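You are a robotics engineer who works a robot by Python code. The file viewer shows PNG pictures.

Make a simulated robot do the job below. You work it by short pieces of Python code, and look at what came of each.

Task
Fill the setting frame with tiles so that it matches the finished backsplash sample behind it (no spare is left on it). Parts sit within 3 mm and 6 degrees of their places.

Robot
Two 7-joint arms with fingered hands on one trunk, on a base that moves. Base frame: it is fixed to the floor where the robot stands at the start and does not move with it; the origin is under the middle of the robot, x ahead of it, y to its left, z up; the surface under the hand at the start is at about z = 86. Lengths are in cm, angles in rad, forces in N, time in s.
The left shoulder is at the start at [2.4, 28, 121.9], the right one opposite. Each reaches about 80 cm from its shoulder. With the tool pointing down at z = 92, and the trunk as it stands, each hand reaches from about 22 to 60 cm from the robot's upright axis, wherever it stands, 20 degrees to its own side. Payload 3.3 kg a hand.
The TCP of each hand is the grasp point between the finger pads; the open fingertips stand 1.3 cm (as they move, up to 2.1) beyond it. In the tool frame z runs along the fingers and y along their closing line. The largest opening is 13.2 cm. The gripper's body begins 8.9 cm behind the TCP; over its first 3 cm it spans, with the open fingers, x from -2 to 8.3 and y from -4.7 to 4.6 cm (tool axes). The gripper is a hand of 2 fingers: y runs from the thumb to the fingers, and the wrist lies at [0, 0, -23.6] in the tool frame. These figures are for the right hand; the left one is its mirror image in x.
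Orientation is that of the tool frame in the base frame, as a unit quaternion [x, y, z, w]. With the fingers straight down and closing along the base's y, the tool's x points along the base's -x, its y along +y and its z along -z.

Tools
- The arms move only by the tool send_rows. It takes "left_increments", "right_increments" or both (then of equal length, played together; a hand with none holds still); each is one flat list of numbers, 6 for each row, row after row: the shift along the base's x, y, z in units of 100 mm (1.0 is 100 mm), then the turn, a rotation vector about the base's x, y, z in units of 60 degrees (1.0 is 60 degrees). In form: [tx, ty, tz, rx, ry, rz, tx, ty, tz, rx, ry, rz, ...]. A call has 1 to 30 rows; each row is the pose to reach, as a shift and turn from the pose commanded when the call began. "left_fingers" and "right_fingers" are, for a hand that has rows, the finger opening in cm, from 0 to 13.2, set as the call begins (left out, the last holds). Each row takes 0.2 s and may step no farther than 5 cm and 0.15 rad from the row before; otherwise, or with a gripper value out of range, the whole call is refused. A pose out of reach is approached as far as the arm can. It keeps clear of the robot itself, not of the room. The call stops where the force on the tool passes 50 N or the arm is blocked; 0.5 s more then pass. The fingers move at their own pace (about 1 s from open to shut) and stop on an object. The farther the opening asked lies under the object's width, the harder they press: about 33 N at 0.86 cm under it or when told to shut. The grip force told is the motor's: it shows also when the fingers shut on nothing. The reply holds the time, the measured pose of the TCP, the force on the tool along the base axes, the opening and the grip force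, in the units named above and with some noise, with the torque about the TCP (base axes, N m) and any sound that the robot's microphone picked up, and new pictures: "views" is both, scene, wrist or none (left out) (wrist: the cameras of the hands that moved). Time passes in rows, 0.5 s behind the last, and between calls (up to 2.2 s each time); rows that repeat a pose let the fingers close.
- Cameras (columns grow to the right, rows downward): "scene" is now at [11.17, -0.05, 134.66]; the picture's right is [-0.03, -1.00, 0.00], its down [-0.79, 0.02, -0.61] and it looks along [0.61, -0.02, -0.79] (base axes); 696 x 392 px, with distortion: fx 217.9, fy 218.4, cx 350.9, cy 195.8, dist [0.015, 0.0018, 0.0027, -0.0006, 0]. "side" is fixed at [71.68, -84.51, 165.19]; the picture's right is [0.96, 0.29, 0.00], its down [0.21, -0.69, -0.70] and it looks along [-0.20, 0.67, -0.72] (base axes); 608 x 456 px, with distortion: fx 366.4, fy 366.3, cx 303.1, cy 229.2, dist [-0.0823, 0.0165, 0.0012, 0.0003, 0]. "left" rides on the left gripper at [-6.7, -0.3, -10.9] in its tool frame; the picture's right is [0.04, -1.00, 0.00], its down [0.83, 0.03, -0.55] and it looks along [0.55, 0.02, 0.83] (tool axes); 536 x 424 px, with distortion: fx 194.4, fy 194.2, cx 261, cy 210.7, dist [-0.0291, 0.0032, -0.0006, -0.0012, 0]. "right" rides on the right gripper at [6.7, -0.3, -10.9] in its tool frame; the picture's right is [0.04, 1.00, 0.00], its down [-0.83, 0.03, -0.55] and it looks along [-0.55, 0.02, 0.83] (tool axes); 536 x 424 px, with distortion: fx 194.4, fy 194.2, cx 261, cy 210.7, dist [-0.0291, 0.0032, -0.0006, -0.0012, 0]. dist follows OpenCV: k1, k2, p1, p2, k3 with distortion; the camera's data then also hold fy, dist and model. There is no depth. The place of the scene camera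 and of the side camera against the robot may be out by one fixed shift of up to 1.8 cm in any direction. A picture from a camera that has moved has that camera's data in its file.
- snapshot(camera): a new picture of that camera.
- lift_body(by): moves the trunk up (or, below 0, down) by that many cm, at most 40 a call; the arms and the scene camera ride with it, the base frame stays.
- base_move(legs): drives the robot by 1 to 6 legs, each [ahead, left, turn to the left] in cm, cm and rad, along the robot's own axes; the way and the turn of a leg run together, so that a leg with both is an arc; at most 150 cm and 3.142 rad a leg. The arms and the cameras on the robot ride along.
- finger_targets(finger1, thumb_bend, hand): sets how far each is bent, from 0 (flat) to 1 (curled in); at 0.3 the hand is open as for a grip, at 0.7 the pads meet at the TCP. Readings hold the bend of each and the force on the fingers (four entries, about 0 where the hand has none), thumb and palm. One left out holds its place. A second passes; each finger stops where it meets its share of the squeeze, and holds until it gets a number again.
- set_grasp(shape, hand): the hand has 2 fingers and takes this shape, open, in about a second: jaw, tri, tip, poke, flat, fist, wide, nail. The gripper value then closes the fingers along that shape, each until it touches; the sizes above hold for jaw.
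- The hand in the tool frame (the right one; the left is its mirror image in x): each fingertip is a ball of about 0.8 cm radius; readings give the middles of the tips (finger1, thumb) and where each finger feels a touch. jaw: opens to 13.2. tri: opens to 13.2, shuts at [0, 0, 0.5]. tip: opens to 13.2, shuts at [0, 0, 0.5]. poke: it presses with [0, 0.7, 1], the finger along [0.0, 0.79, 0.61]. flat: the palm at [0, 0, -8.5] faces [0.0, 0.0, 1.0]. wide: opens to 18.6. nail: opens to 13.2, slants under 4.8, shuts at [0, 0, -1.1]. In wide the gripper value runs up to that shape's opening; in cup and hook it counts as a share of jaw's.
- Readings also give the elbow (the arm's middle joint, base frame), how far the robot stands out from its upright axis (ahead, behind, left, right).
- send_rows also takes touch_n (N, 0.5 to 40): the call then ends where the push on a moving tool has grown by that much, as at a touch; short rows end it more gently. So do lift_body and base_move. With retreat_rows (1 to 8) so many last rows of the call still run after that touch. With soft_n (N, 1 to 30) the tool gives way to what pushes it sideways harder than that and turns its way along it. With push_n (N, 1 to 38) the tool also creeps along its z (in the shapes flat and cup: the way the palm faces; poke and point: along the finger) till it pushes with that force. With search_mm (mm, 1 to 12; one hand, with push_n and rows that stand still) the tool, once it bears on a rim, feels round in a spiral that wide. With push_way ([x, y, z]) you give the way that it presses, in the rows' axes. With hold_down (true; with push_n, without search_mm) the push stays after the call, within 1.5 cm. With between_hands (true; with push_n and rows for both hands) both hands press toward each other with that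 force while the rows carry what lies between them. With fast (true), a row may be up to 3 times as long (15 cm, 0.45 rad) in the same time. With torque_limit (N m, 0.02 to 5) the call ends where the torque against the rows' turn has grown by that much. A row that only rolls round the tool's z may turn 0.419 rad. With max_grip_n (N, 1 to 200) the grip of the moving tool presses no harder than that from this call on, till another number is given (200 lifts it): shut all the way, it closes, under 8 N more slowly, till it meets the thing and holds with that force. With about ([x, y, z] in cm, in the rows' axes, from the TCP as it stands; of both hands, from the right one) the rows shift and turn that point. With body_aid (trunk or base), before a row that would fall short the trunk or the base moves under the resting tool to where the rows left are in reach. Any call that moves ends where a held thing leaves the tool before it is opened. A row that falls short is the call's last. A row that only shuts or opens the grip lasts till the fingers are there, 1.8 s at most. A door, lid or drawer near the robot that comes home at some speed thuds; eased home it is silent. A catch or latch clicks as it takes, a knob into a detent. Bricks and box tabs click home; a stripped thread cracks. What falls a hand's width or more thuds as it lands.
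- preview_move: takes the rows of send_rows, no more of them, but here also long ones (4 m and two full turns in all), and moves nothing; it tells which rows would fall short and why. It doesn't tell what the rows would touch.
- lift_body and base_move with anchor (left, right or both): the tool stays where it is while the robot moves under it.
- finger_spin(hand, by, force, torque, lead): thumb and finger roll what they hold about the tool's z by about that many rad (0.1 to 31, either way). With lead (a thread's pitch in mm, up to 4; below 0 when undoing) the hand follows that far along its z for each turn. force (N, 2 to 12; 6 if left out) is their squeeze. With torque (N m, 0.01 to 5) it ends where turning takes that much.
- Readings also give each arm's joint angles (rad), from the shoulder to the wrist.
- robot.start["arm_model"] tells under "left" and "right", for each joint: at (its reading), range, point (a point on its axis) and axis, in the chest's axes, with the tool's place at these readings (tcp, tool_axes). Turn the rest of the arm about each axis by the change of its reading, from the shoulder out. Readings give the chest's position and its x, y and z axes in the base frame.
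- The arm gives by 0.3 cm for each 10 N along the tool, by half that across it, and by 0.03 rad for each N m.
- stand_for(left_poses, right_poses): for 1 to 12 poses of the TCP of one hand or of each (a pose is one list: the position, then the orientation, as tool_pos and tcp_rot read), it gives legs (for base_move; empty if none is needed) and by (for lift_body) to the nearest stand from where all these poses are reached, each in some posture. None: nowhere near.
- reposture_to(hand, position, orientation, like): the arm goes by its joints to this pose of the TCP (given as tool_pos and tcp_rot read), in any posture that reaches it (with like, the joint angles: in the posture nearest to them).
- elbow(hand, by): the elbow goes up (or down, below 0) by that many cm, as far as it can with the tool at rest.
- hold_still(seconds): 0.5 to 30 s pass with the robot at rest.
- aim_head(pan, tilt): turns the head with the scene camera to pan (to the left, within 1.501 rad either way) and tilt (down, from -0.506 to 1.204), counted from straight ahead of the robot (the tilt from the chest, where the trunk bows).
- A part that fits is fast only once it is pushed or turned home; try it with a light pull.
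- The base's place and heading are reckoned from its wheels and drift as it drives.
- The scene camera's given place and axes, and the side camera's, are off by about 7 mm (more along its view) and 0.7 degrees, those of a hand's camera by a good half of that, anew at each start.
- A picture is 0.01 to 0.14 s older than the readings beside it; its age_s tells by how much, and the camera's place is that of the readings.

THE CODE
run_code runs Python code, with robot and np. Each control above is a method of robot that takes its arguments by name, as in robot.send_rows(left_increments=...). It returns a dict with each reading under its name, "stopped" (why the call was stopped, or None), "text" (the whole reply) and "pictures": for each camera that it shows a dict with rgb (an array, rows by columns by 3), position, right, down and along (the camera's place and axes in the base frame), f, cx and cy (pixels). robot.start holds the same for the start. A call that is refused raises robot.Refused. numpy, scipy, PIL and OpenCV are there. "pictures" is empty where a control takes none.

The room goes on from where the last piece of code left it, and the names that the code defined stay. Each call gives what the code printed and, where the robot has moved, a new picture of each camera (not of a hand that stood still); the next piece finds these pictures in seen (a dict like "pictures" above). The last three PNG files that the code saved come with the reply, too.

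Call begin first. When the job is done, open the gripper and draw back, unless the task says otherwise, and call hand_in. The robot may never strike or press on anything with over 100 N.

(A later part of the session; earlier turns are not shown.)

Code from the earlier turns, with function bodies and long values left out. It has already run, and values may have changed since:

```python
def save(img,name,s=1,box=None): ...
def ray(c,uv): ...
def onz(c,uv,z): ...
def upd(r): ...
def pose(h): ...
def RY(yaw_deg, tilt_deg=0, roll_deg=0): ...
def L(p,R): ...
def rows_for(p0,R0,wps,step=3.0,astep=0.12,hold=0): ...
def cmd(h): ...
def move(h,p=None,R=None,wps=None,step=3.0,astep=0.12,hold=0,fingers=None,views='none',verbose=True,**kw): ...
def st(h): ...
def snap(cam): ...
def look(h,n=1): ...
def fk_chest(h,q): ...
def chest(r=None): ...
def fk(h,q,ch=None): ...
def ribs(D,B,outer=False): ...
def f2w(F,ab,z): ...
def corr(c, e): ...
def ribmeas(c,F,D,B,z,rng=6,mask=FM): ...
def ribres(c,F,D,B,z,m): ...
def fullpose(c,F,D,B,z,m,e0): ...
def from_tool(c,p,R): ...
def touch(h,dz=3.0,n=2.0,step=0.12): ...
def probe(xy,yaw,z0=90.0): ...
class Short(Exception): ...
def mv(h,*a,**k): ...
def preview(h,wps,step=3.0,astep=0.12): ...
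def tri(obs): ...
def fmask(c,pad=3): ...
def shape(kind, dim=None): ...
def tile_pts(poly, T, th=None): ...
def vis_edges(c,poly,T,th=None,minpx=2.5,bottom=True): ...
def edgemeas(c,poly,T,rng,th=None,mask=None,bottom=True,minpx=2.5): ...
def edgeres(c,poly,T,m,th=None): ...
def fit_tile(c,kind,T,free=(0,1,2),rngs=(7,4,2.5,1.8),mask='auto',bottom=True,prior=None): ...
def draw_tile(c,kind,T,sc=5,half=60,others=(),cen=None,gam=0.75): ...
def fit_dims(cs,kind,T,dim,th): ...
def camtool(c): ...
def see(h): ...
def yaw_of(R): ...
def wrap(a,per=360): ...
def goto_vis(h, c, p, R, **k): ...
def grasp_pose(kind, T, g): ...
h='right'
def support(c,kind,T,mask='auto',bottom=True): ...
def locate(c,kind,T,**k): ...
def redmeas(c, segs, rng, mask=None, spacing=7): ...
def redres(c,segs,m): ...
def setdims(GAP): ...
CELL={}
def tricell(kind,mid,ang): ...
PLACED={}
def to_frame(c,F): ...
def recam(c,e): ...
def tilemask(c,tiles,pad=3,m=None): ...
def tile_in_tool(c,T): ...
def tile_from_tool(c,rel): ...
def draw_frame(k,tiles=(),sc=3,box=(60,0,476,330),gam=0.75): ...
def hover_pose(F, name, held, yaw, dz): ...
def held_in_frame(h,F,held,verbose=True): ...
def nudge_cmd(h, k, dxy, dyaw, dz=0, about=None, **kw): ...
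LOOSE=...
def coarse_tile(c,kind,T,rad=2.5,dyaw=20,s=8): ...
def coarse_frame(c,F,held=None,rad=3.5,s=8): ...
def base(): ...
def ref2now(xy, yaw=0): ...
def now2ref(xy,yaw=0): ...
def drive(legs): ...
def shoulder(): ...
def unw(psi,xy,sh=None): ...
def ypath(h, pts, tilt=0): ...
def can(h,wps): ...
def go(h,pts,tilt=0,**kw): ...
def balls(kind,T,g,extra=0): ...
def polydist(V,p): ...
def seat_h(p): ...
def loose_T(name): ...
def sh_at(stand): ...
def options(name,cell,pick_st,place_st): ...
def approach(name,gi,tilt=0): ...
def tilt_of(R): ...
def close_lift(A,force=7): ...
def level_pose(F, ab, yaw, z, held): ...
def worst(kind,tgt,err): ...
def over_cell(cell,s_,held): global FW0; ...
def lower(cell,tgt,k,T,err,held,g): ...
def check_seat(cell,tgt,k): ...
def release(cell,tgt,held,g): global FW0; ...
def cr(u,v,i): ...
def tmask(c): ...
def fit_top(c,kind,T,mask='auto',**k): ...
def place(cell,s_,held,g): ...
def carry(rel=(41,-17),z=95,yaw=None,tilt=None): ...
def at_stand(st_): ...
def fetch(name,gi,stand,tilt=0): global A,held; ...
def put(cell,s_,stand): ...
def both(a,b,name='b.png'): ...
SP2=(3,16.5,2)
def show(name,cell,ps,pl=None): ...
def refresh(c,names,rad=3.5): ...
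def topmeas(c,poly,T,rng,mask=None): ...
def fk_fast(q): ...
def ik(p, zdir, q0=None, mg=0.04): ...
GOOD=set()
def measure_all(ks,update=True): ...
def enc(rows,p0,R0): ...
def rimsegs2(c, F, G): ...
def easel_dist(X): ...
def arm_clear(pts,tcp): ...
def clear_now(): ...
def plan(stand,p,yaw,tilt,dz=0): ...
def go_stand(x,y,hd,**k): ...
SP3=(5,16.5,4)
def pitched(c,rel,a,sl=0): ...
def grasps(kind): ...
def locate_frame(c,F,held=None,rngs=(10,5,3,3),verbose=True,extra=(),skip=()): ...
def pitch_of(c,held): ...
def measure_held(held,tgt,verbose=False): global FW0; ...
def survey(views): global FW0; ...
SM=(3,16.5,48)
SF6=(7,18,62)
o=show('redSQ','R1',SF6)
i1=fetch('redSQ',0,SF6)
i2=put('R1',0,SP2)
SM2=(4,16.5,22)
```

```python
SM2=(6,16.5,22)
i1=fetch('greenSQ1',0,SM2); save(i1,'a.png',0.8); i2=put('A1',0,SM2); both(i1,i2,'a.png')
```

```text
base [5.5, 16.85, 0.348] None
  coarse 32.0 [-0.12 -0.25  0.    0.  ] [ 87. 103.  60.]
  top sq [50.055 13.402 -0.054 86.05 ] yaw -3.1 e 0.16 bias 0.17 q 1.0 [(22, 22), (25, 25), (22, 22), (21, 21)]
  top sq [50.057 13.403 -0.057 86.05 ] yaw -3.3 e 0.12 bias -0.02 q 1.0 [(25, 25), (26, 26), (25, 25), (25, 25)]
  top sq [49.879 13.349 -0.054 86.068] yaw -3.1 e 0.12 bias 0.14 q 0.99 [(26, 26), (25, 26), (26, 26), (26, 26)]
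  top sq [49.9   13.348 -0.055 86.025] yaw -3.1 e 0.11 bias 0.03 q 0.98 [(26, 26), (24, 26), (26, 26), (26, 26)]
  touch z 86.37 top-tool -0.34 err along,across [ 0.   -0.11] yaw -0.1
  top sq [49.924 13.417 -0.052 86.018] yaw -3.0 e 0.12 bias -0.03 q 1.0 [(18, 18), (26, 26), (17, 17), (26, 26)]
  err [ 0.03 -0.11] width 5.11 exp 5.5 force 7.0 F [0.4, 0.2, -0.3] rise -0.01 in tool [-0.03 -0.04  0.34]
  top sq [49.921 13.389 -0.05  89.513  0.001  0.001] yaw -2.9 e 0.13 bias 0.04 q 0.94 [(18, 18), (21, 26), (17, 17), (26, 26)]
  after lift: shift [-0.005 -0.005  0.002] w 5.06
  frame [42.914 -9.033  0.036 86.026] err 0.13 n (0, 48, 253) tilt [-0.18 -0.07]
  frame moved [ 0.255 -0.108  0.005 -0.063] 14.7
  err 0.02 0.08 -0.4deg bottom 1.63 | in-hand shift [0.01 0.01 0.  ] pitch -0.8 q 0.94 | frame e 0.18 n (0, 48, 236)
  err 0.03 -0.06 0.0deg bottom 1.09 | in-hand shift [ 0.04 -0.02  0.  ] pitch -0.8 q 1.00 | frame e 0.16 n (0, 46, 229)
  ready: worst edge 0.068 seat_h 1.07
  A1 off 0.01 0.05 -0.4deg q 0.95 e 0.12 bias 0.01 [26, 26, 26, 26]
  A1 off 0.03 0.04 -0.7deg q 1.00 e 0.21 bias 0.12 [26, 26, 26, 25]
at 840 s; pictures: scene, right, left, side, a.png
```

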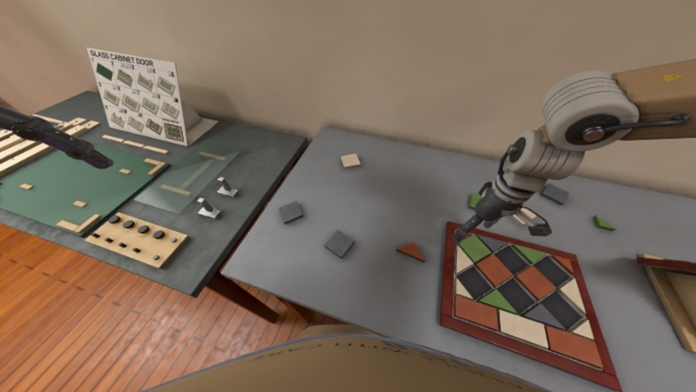

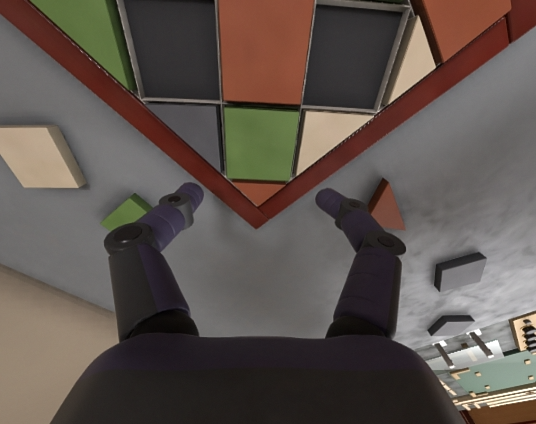

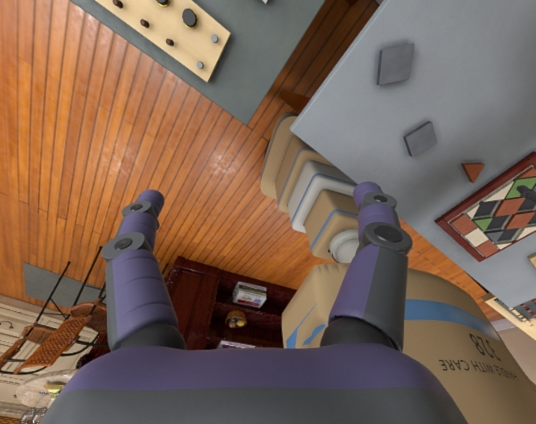

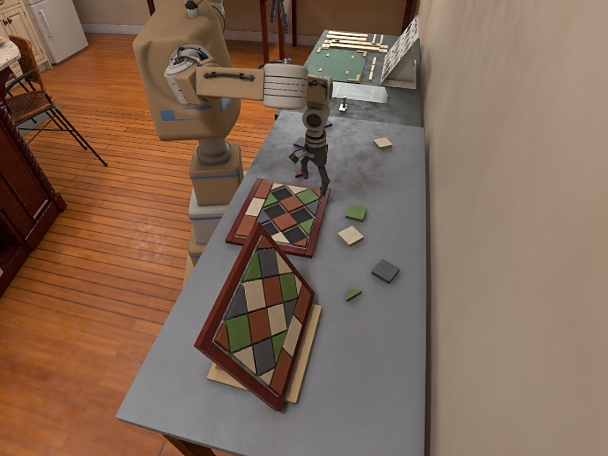

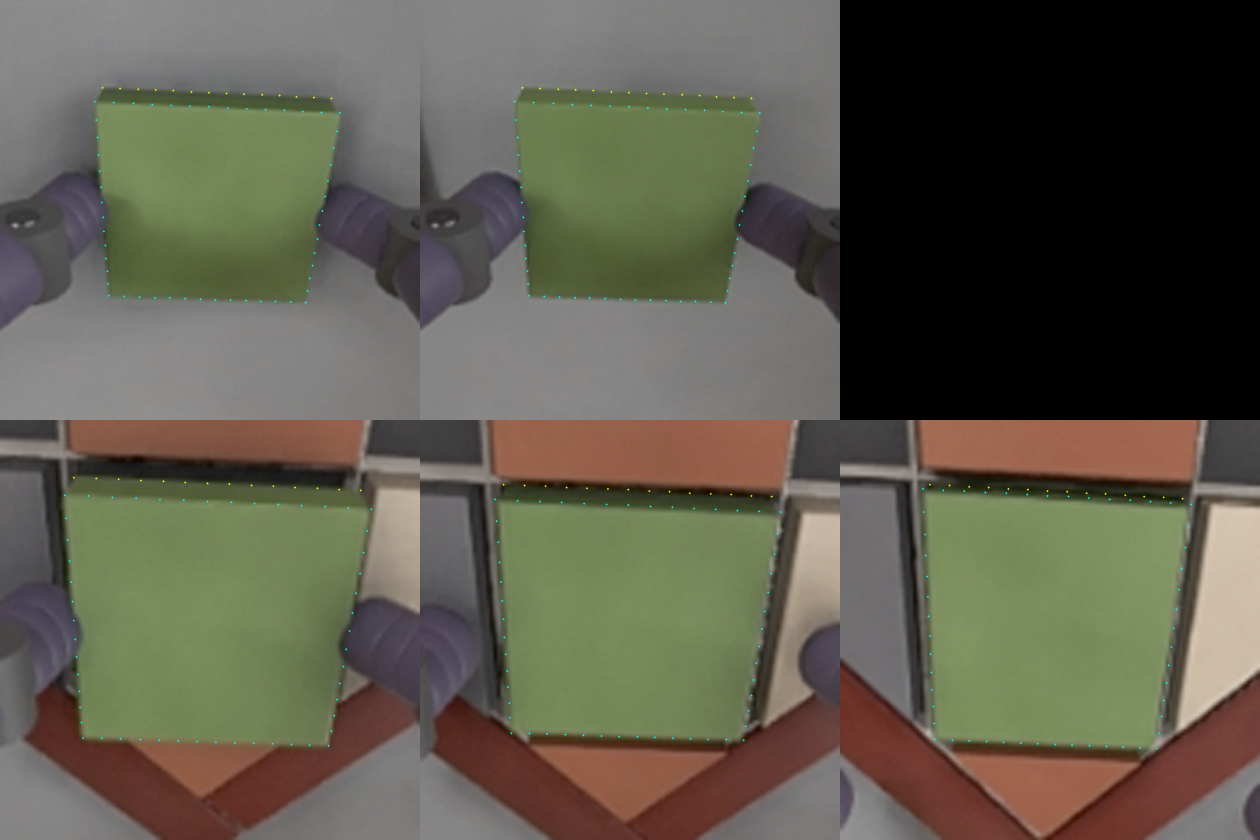

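```python
GOOD.add('A1')
i1=fetch('creamSQ2',0,SM2); save(i1,'a.png',0.8); i2=put('A2',0,SM2); both(i1,i2,'a.png')
assert np.hypot(*(PLACED['A2'][:2]-CELL['A2'][1][:2]))<0.17
GOOD.add('A2')
i1=fetch('greenSQ2',0,SM2); save(i1,'b.png',0.8); i2=put('A6',0,SP2); both(i1,i2,'b.png')
```

```text
coarse 47.6 [-0.12  0.12 -0.04  0.  ] [184. 164. 142.]
  top sq [ 62.735 -12.603   0.855  86.05 ] yaw 49.0 e 0.06 bias 0.05 q 1.0 [(21, 21), (25, 25), (22, 22), (21, 21)]
  top sq [ 62.781 -12.618   0.854  86.05 ] yaw 48.9 e 0.15 bias 0.15 q 1.0 [(25, 25), (26, 26), (25, 25), (25, 25)]
  top sq [ 62.745 -12.613   0.853  86.106] yaw 48.9 e 0.13 bias 0.09 q 1.0 [(26, 26), (26, 26), (26, 26), (26, 26)]
  top sq [ 62.755 -12.601   0.853  86.073] yaw 48.9 e 0.09 bias -0.01 q 1.0 [(26, 26), (26, 26), (26, 26), (26, 26)]
  touch z 86.41 top-tool -0.33 err along,across [0.01 0.12] yaw 0.2
  top sq [ 62.744 -12.63    0.853  86.056] yaw 48.9 e 0.09 bias -0.06 q 1.0 [(17, 17), (26, 26), (19, 19), (26, 26)]
  err [0.03 0.12] width 5.06 exp 5.5 force 6.7 F [0.1, 0.8, 1.2] rise -0.02 in tool [-0.05  0.06  0.33]
  top sq [ 62.732 -12.585   0.856  89.463  -0.      0.   ] yaw 49.0 e 0.12 bias -0.05 q 1.0 [(17, 17), (26, 26), (19, 19), (26, 26)]
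  after lift: shift [-0.001 -0.011  0.002] w 5.06
  frame [42.813 -9.034  0.034 86.001] err 0.16 n (0, 58, 355) tilt [-0.13 -0.23]
  frame moved [ 0.054 -0.076  0.002 -0.167] 19.1
  err -0.09 0.03 -0.0deg bottom 1.62 | in-hand shift [ 0.01 -0.02  0.  ] pitch -0.5 q 1.00 | frame e 0.20 n (0, 46, 367)
  err -0.07 -0.02 0.0deg bottom 1.19 | in-hand shift [ 0.   -0.01  0.  ] pitch -0.4 q 1.00 | frame e 0.21 n (0, 44, 356)
  ready: worst edge 0.069 seat_h 1.07
  A2 off 0.12 -0.02 0.0deg q 0.94 e 0.12 bias 0.01 [26, 26, 26, 26]
  A2 off 0.12 -0.02 0.0deg q 0.97 e 0.13 bias 0.09 [26, 26, 26, 25]
  coarse 31.0 [ 0.   -0.12  0.    0.  ] [ 85. 102.  59.]
  top sq [62.82  -2.574 -0.087 86.05 ] yaw -5.0 e 0.11 bias -0.06 q 1.0 [(21, 21), (25, 25), (22, 22), (21, 21)]
  top sq [62.795 -2.594 -0.09  86.05 ] yaw -5.2 e 0.1 bias 0.09 q 0.96 [(25, 25), (22, 26), (25, 25), (25, 25)]
  top sq [62.734 -2.555 -0.084 86.181] yaw -4.8 e 0.12 bias 0.15 q 0.96 [(26, 26), (22, 26), (26, 26), (26, 26)]
  top sq [62.753 -2.556 -0.085 86.142] yaw -4.9 e 0.1 bias 0.04 q 0.96 [(26, 26), (22, 26), (26, 26), (26, 26)]
  touch z 86.48 top-tool -0.34 err along,across [-0.14 -0.12] yaw 0.2
  top sq [62.773 -2.303 -0.088 86.131] yaw -5.0 e 0.09 bias 0.04 q 0.94 [(17, 17), (21, 26), (18, 18), (26, 26)]
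  err [-0.11 -0.12] width 5.04 exp 5.5 force 7.0 F [0.8, 0.5, 0.4] rise -0.01 in tool [0.08 0.06 0.34]
  top sq [62.716 -2.357 -0.088 89.632  0.001 -0.002] yaw -5.0 e 0.09 bias 0.05 q 0.94 [(17, 17), (21, 26), (18, 18), (26, 26)]
  after lift: shift [-0.006 -0.006  0.   ] w 5.04
  base [3.49, 17.43, -0.004] None
  frame [42.586 -9.024  0.033 85.926] err 0.19 n (0, 73, 259) tilt [-0.25 -0.15]
  frame moved [-0.14  -0.196 -0.001 -0.045] 27.9
  err 0.04 -0.02 -0.2deg bottom 1.56 | in-hand shift [0.   0.01 0.  ] pitch -1.4 q 1.00 | frame e 0.18 n (0, 72, 230)
  err 0.06 -0.04 -0.2deg bottom 1.18 | in-hand shift [0.01 0.   0.  ] pitch -1.4 q 1.00 | frame e 0.19 n (0, 74, 226)
  ready: worst edge 0.076 seat_h 1.07
  A6 off 0.05 0.06 0.0deg q 0.99 e 0.12 bias 0.11 [26, 26, 26, 26]
  A6 off 0.04 0.04 -0.0deg q 0.95 e 0.18 bias 0.11 [26, 26, 26, 25]
at 885 s; pictures: scene, right, left, side, a.png, b.png
```

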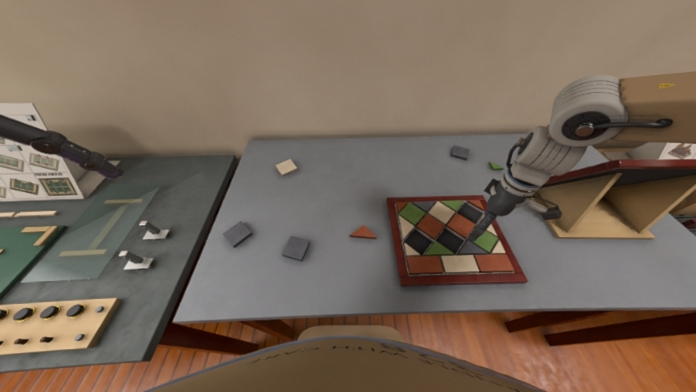

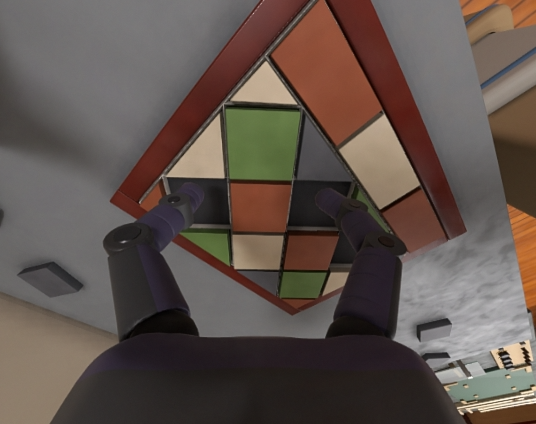

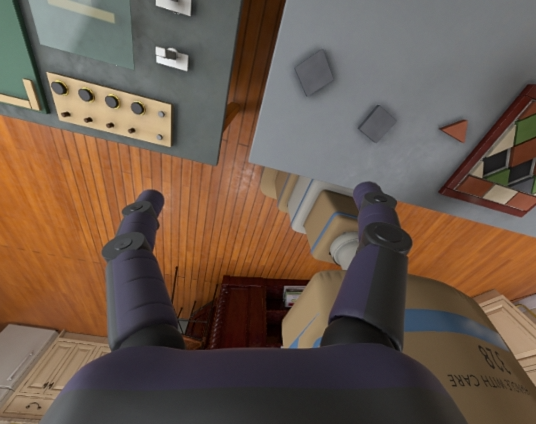

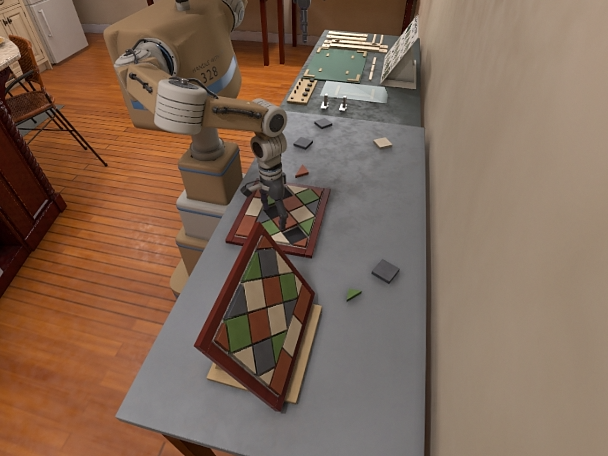

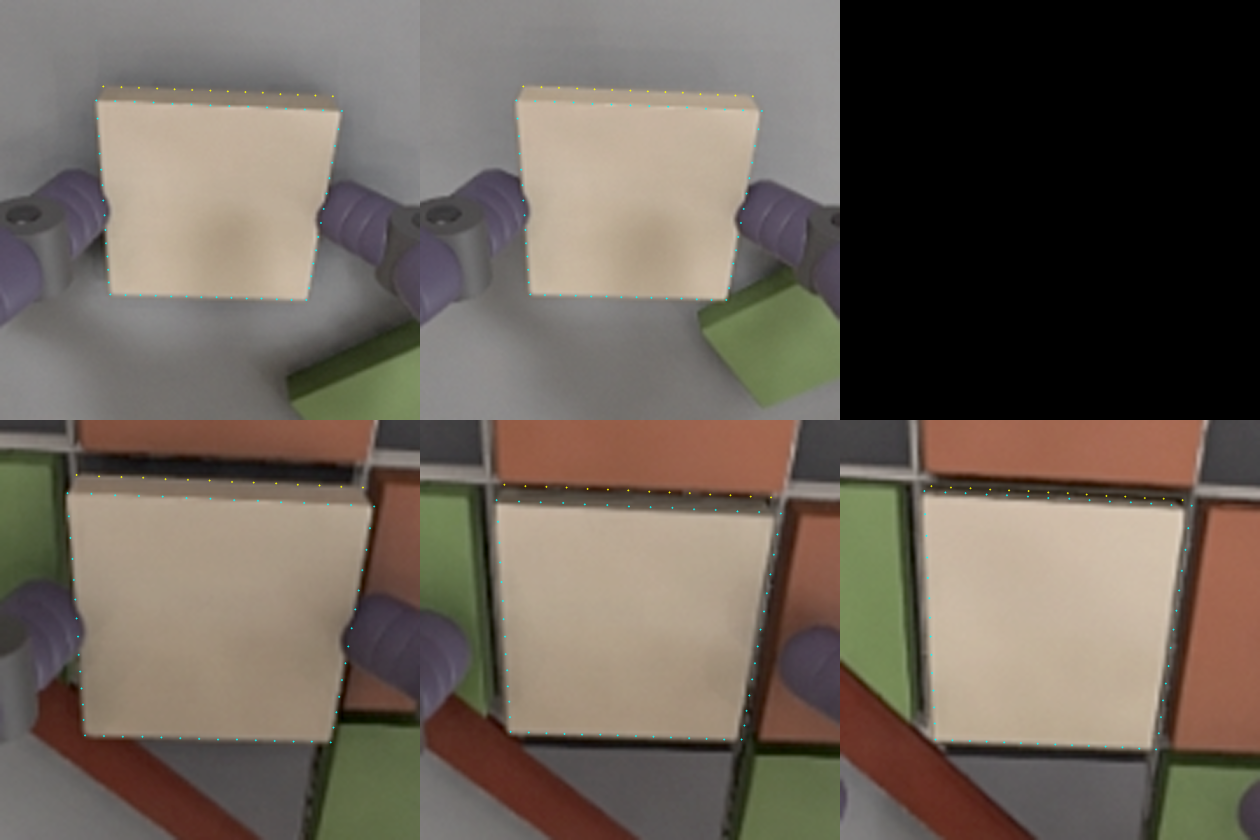

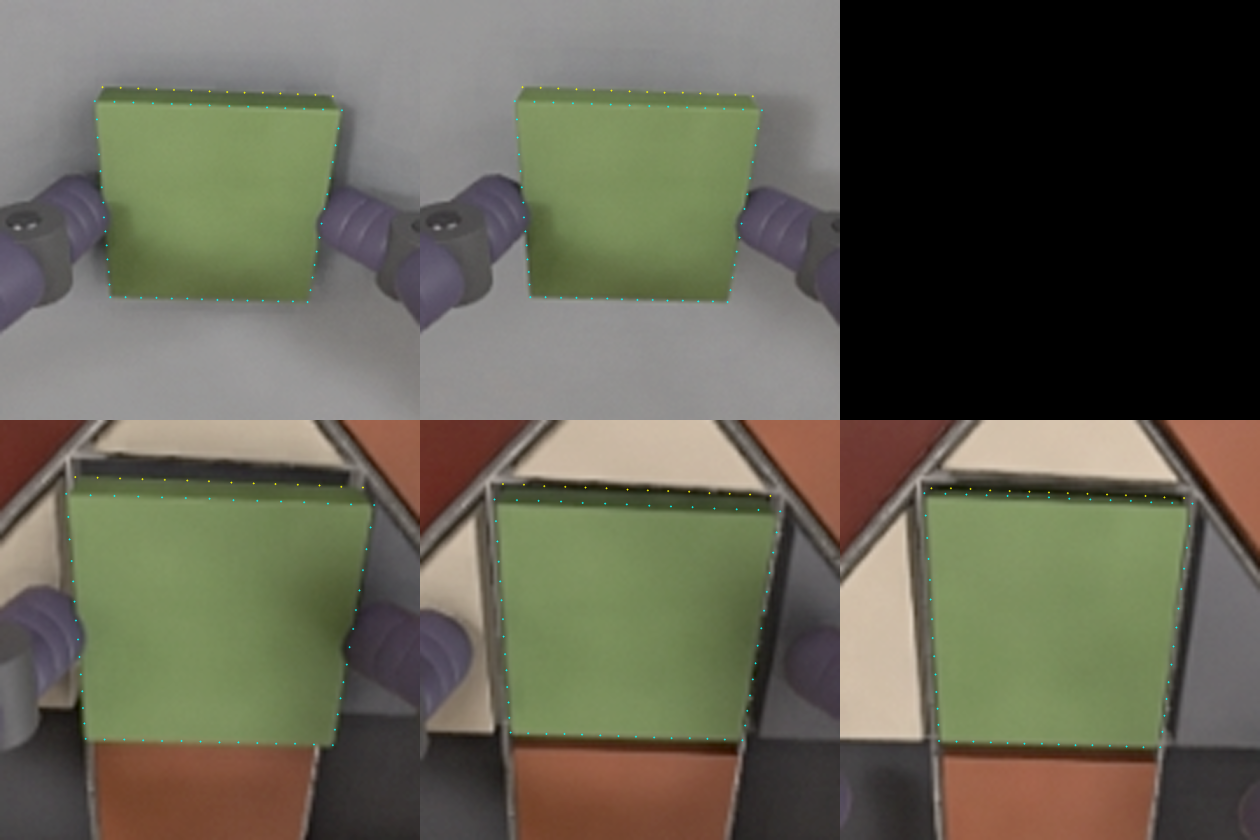

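```python
GOOD.add('A6')
SF7=(5,18,68)
o=show('creamSQ1','A5',SF7)
i1=fetch('creamSQ1',o[0][1],SF7); save(i1,'a.png',0.8); i2=put('A5',o[0][2],SP2); both(i1,i2,'a.png')
assert np.hypot(*(PLACED['A5'][:2]-CELL['A5'][1][:2]))<0.17
GOOD.add('A5')
SM=(3,16.5,48)
o=show('greySQ1','A3',SM,SP3)
i1=fetch('greySQ1',o[0][1],SM); save(i1,'b.png',0.8); i2=put('A3',o[0][2],SP3); both(i1,i2,'b.png')
```

```text
creamSQ1 A5 [(11.27, 0.0, 0.0, 33.0, -8.0, 47.0, 44.0, 1.07, 18.9), (11.65, 1.0, 270.0, 123.0, 82.0, 47.0, 44.0, 1.07, 20.1), (11.75, 0.0, 270.0, 33.0, -8.0, -43.0, -46.0, 1.07, 18.9), (12.13, 1.0, 180.0, 123.0, 82.0, -43.0, -46.0, 1.07, 20.1)]
  base [4.42, 19.06, 1.153] None
  coarse 53.7 [0.25 0.12 0.04 0.  ] [177. 159. 137.]
  top sq [66.539 39.752  0.615 86.05 ] yaw 35.2 e 0.15 bias 0.07 q 1.0 [(21, 21), (24, 24), (21, 21), (21, 21)]
  top sq [66.361 39.754  0.619 86.05 ] yaw 35.5 e 0.26 bias 0.27 q 1.0 [(25, 25), (26, 26), (26, 26), (25, 25)]
  top sq [66.587 39.75   0.619 86.099] yaw 35.5 e 0.08 bias 0.03 q 1.0 [(26, 26), (26, 26), (26, 26), (26, 26)]
  top sq [66.591 39.753  0.619 86.09 ] yaw 35.5 e 0.08 bias 0.0 q 1.0 [(26, 26), (26, 26), (26, 26), (26, 26)]
  touch z 86.4 top-tool -0.31 err along,across [0.14 0.04] yaw 0.2
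  top sq [66.554 39.864  0.621 86.049] yaw 35.6 e 0.14 bias -0.12 q 1.0 [(17, 17), (26, 26), (21, 21), (26, 26)]
  err [0.17 0.04] width 5.14 exp 5.5 force 6.4 F [0.6, -0.1, 0.1] rise -0.01 in tool [-0.22  0.14  0.34]
  top sq [66.55  40.105  0.622 89.598 -0.001  0.001] yaw 35.7 e 0.13 bias 0.06 q 1.0 [(17, 17), (26, 26), (21, 21), (26, 26)]
  after lift: shift [-0.004  0.006  0.002] w 5.14
  base [2.84, 16.79, -0.004] None
  frame [42.783 -8.913  0.036 86.069] err 0.12 n (0, 71, 438) tilt [-0.01 -0.12]
  frame moved [ 0.2    0.119  0.004 -0.003] 27.6
  err -0.09 -0.06 -0.1deg bottom 1.52 | in-hand shift [ 0.08 -0.06  0.  ] pitch 0.9 q 1.00 | frame e 0.18 n (0, 68, 443)
  err -0.06 0.14 -0.1deg bottom 1.19 | in-hand shift [ 0.08 -0.06  0.  ] pitch 0.9 q 1.00 | frame e 0.17 n (0, 65, 432)
  err 0.02 -0.02 -0.1deg bottom 1.12 | in-hand shift [ 0.09 -0.06  0.  ] pitch 1.0 q 1.00 | frame e 0.16 n (0, 66, 444)
  ready: worst edge 0.036 seat_h 1.07
  A5 off 0.01 -0.04 0.1deg q 1.00 e 0.09 bias 0.06 [25, 26, 26, 26]
  A5 off 0.01 -0.03 0.2deg q 1.00 e 0.15 bias 0.16 [26, 26, 26, 25]
greySQ1 A3 [(11.26, 1.0, 270.0, 75.0, 6.0, 47.0, 56.0, 1.07, 12.2), (11.46, 1.0, 180.0, 75.0, 6.0, -43.0, -34.0, 1.07, 12.2), (11.94, 2.0, 180.0, 165.0, 96.0, 47.0, 56.0, 1.07, 8.3), (12.14, 2.0, 90.0, 165.0, 96.0, -43.0, -34.0, 1.07, 8.3)]
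  base [2.69, 16.95, 0.796] None
  coarse 14.3 [-0.12 -0.25  0.04  0.  ] [80. 78. 79.]
  top sq [36.744 31.509 -0.265 86.05 ] yaw -15.2 e 0.19 bias 0.19 q 0.98 [(21, 21), (22, 22), (25, 25), (21, 23)]
  top sq [36.641 31.444 -0.265 86.05 ] yaw -15.2 e 0.35 bias 0.35 q 1.0 [(25, 25), (25, 25), (26, 26), (25, 25)]
  top sq [36.907 31.592 -0.262 86.003] yaw -15.0 e 0.31 bias 0.35 q 0.93 [(26, 26), (22, 26), (26, 26), (23, 26)]
  top sq [36.918 31.644 -0.259 85.891] yaw -14.8 e 0.12 bias 0.03 q 0.97 [(26, 26), (23, 26), (26, 26), (26, 26)]
  touch z 86.3 top-tool -0.41 err along,across [0.07 0.06] yaw 0.6
  top sq [36.817 31.636 -0.26  85.953] yaw -14.9 e 0.16 bias 0.15 q 0.99 [(26, 26), (17, 17), (26, 26), (19, 20)]
  err [0.09 0.06] width 5.09 exp 5.5 force 6.9 F [-0.1, 0.7, 0.7] rise -0.01 in tool [-0.09  0.14  0.34]
  top sq [36.764 31.572 -0.267 89.583  0.001 -0.004] yaw -15.3 e 0.29 bias 0.28 q 0.94 [(26, 26), (16, 16), (26, 26), (15, 20)]
  after lift: shift [ 0.018  0.01  -0.007] w 5.08
  base [4.78, 16.83, 0.025] None
  frame [42.547 -9.218  0.029 86.067] err 0.17 n (0, 61, 455) tilt [-0.07 -0.25]
  frame moved [-0.153 -0.369 -0.008  0.125] 22.0
  err -0.08 0.09 0.1deg bottom 1.46 | in-hand shift [ 0.03 -0.03 -0.01] pitch -0.5 q 0.98 | frame e 0.19 n (0, 53, 398)
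  err 0.02 -0.01 -0.5deg bottom 1.29 | in-hand shift [ 0.04 -0.04 -0.  ] pitch -0.4 q 0.99 | frame e 0.19 n (0, 54, 390)
  ready: worst edge 0.04 seat_h 1.07
  A3 off -0.03 0.13 -0.3deg q 0.68 e 0.41 bias -0.48 [25, 25, 26, 25]
  A3 off 0.06 0.02 -0.3deg q 0.73 e 0.16 bias 0.04 [25, 26, 26, 26]
at 953 s; pictures: scene, right, left, side, a.png, b.png
```

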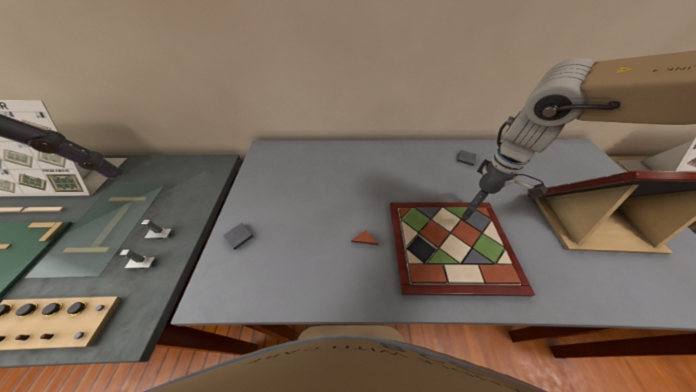

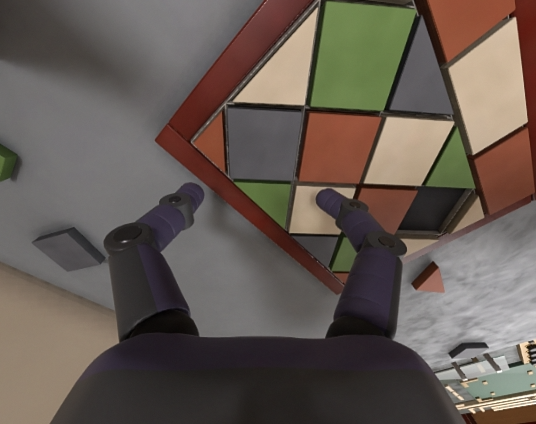

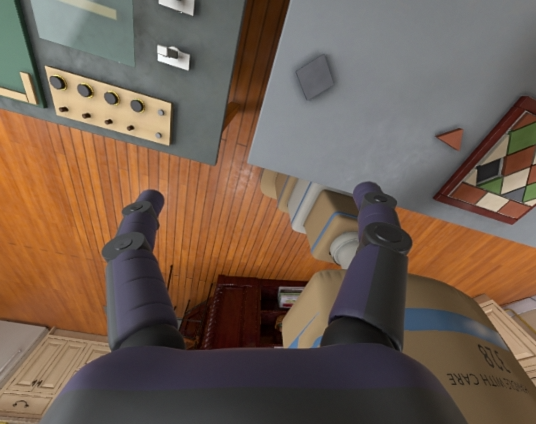

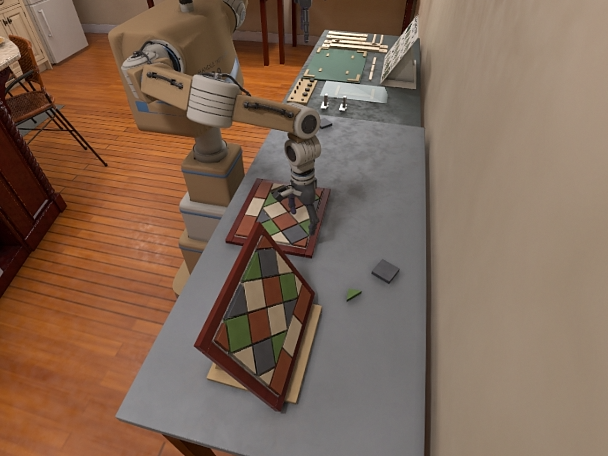

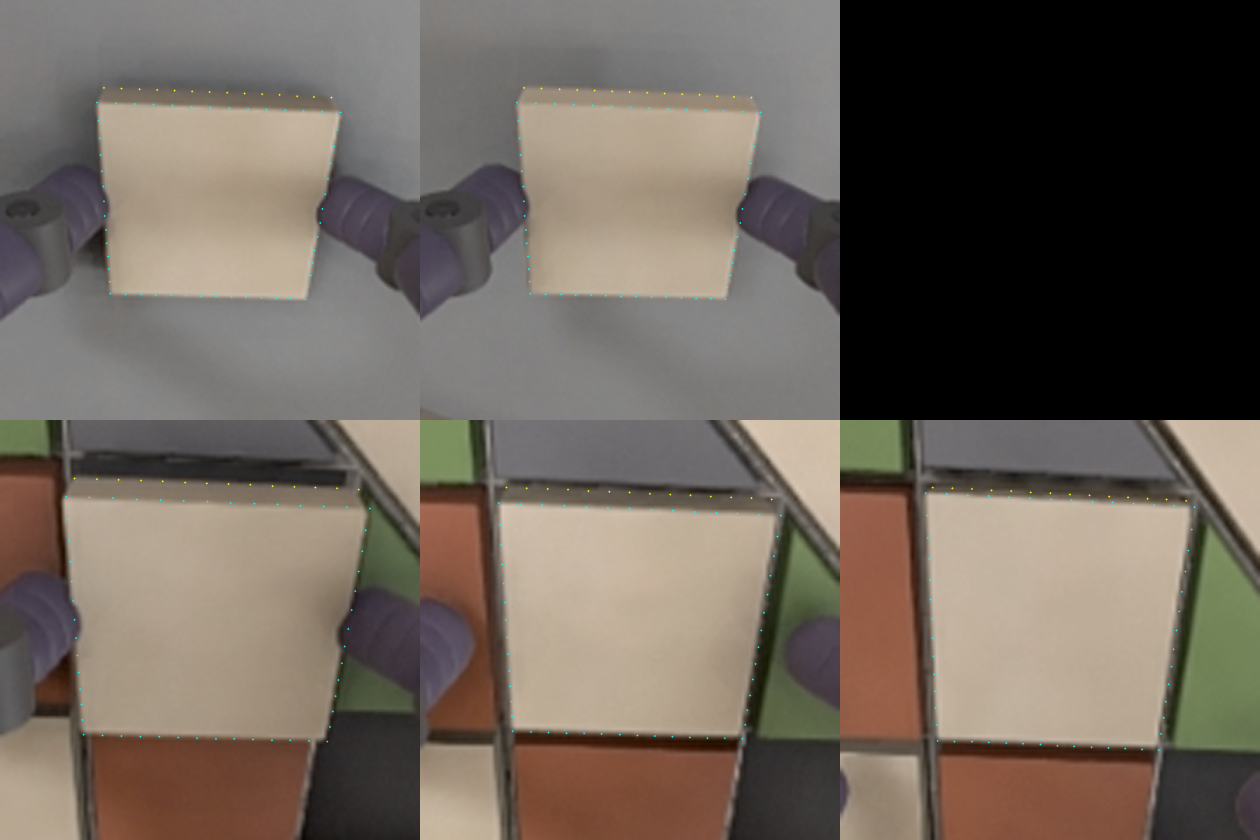

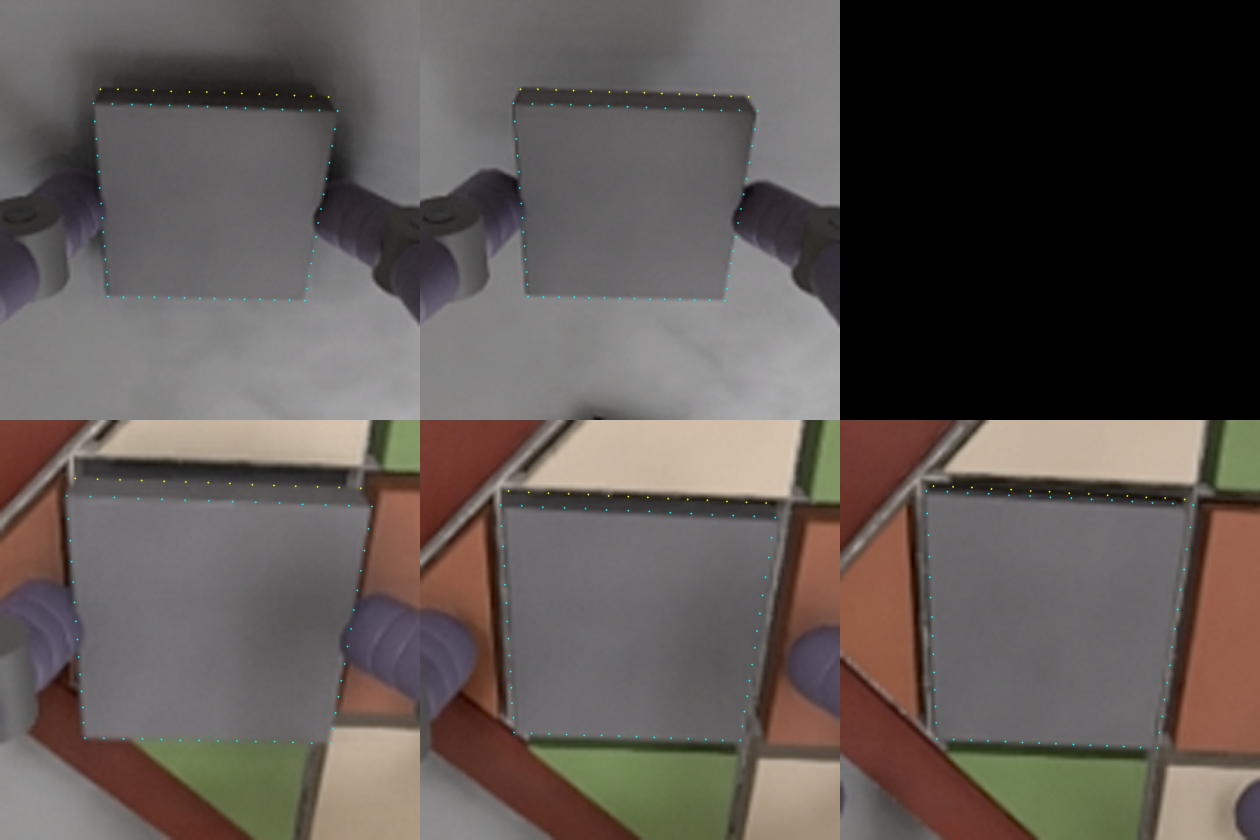

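```python
SM=(3,16.5,60)
print(st(h))
o=show('greySQ2','A4',SM)
print(o[:4])
```

```text
right t 952.7 p [ 48.95 -15.64  91.23] ypr [46.4  0.1 -0.2] F [1.3, 0.2, -0.2] w 7.88 gf 0.0 q [1.766, 0.628, -2.152, 1.484, -1.112, 0.185, 0.07]
None
greySQ2 A4 [(11.31, 0.0, 0.0, 48.0, -25.0, 47.0, 30.0, 1.07, 27.3), (11.31, 1.0, 270.0, 138.0, 65.0, 47.0, 30.0, 1.07, 26.7), (12.09, 0.0, 270.0, 48.0, -25.0, -43.0, -60.0, 1.07, 27.3), (12.09, 1.0, 180.0, 138.0, 65.0, -43.0, -60.0, 1.07, 26.7)]
[(np.float64(11.31), 0, 0, 48, -25, 47, 30, np.float64(1.07), 27.3), (np.float64(11.31), 1, 270, 138, 65, 47, 30, np.float64(1.07), 26.7), (np.float64(12.09), 0, 270, 48, -25, -43, -60, np.float64(1.07), 27.3), (np.float64(12.09), 1, 180, 138, 65, -43, -60, np.float64(1.07), 26.7)]
at 953 s; pictures: none, as the robot has not moved
```

```python
i1=fetch('greySQ2',o[0][1],SM)
print(st(h))
try:
    save(i1,'a.png')
except Exception as e:
    print('save',e, type(i1))
```

```text
base [2.5, 17.34, 1.018] None
  coarse 14.5 [-0.12  0.    0.    0.  ] [89. 87. 89.]
  top sq [41.191 47.909  0.839 86.05 ] yaw 48.1 e 0.26 bias 0.3 q 0.96 [(20, 22), (25, 25), (20, 22), (21, 21)]
  top sq [41.357 47.823  0.839 86.05 ] yaw 48.1 e 0.11 bias 0.13 q 0.98 [(25, 25), (26, 26), (23, 25), (25, 25)]
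  top sq [41.36  47.818  0.838 86.03 ] yaw 48.0 e 0.14 bias 0.18 q 0.96 [(25, 26), (26, 26), (23, 26), (26, 26)]
  top sq [41.376 47.838  0.838 85.977] yaw 48.0 e 0.15 bias 0.03 q 0.98 [(26, 26), (26, 26), (24, 26), (26, 26)]
  touch z 86.33 top-tool -0.35 err along,across [-0.03 -0.03] yaw 0.3
  top sq [41.313 47.894  0.839 85.98 ] yaw 48.1 e 0.15 bias 0.02 q 0.97 [(17, 17), (26, 26), (15, 18), (26, 26)]
  err [-0.   -0.03] width 5.06 exp 5.5 force 6.4 F [0.0, 0.4, 1.5] rise 0.0 in tool [0.01 0.05 0.35]
  top sq [41.147 48.049  0.843 89.408 -0.001 -0.001] yaw 48.3 e 0.19 bias 0.19 q 0.94 [(17, 17), (26, 26), (14, 19), (26, 26)]
  after lift: shift [0.007 0.024 0.003] w 5.06
right t 971.9 p [41.39 48.06 89.79] ypr [47.8  0.   0.4] F [-0.4, 0.0, -0.1] w 5.06 gf 6.7 q [1.665, 0.14, -2.044, 1.168, -1.164, 0.246, 1.246]
None
at 972 s; pictures: scene, right, left, side, a.png
```

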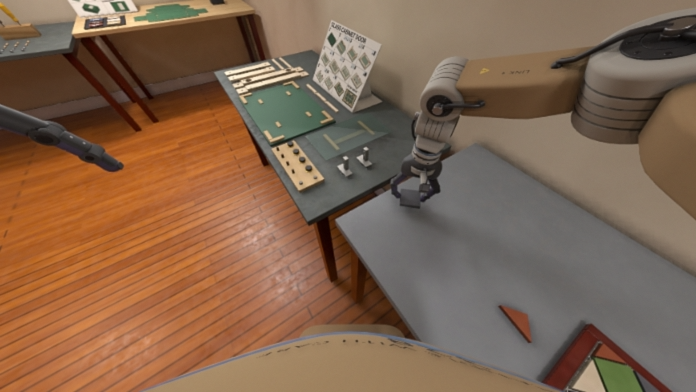

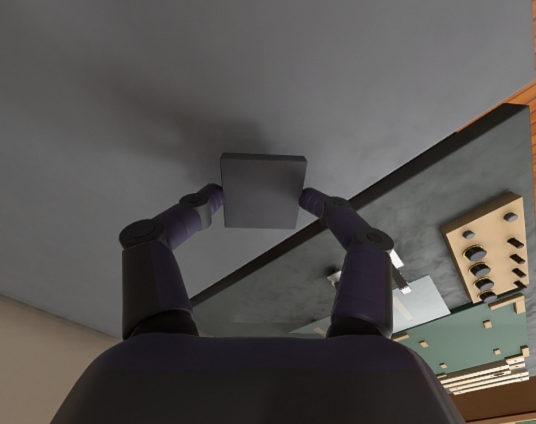

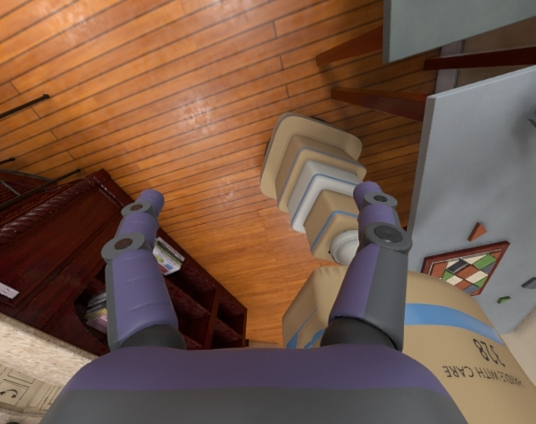

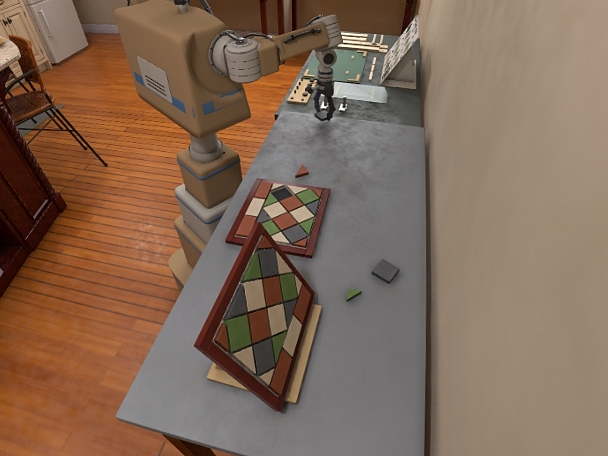

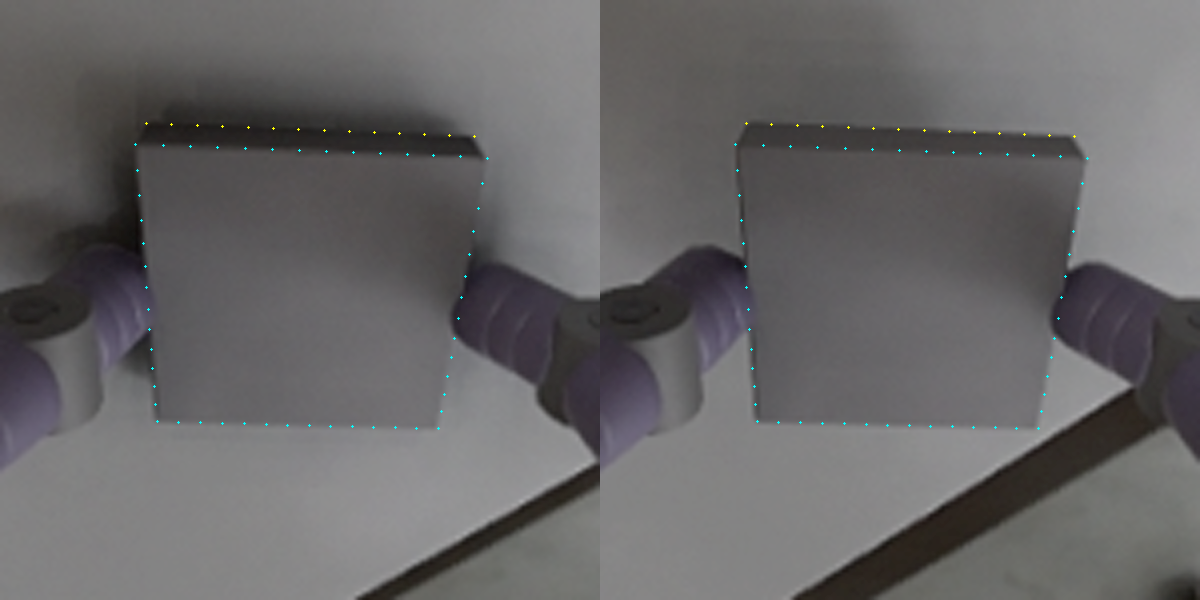

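```python
i2=put('A4',o[0][2],SP2)
print(st(h))
save(i2,'a.png')
```

```text
base [3.02, 16.97, -0.049] None
  frame [42.676 -9.315  0.025 85.97 ] err 0.13 n (0, 47, 415) tilt [-0.08 -0.13]
  frame moved [ 0.02  -0.093 -0.002 -0.084] 15.8
  err -0.08 0.04 -0.2deg bottom 1.52 | in-hand shift [ 0.01 -0.01 -0.  ] pitch -1.2 q 0.99 | frame e 0.15 n (0, 50, 400)
  err -0.00 0.06 0.0deg bottom 1.15 | in-hand shift [ 0.01 -0.01  0.  ] pitch -1.0 q 0.99 | frame e 0.15 n (0, 48, 384)
  ready: worst edge 0.042 seat_h 1.07
  A4 off -0.00 0.04 -0.5deg q 0.99 e 0.16 bias 0.14 [26, 26, 26, 26]
  A4 off -0.02 0.02 -0.6deg q 0.96 e 0.21 bias 0.10 [26, 26, 26, 25]
right t 985.2 p [40.25  0.83 91.18] ypr [45.9  0.3  0. ] F [-0.3, 1.1, 0.4] w 7.91 gf 0.1 q [1.813, 0.201, -2.098, 1.702, -1.068, 0.164, 0.635]
None
at 985 s; pictures: scene, right, left, side, a.png
```

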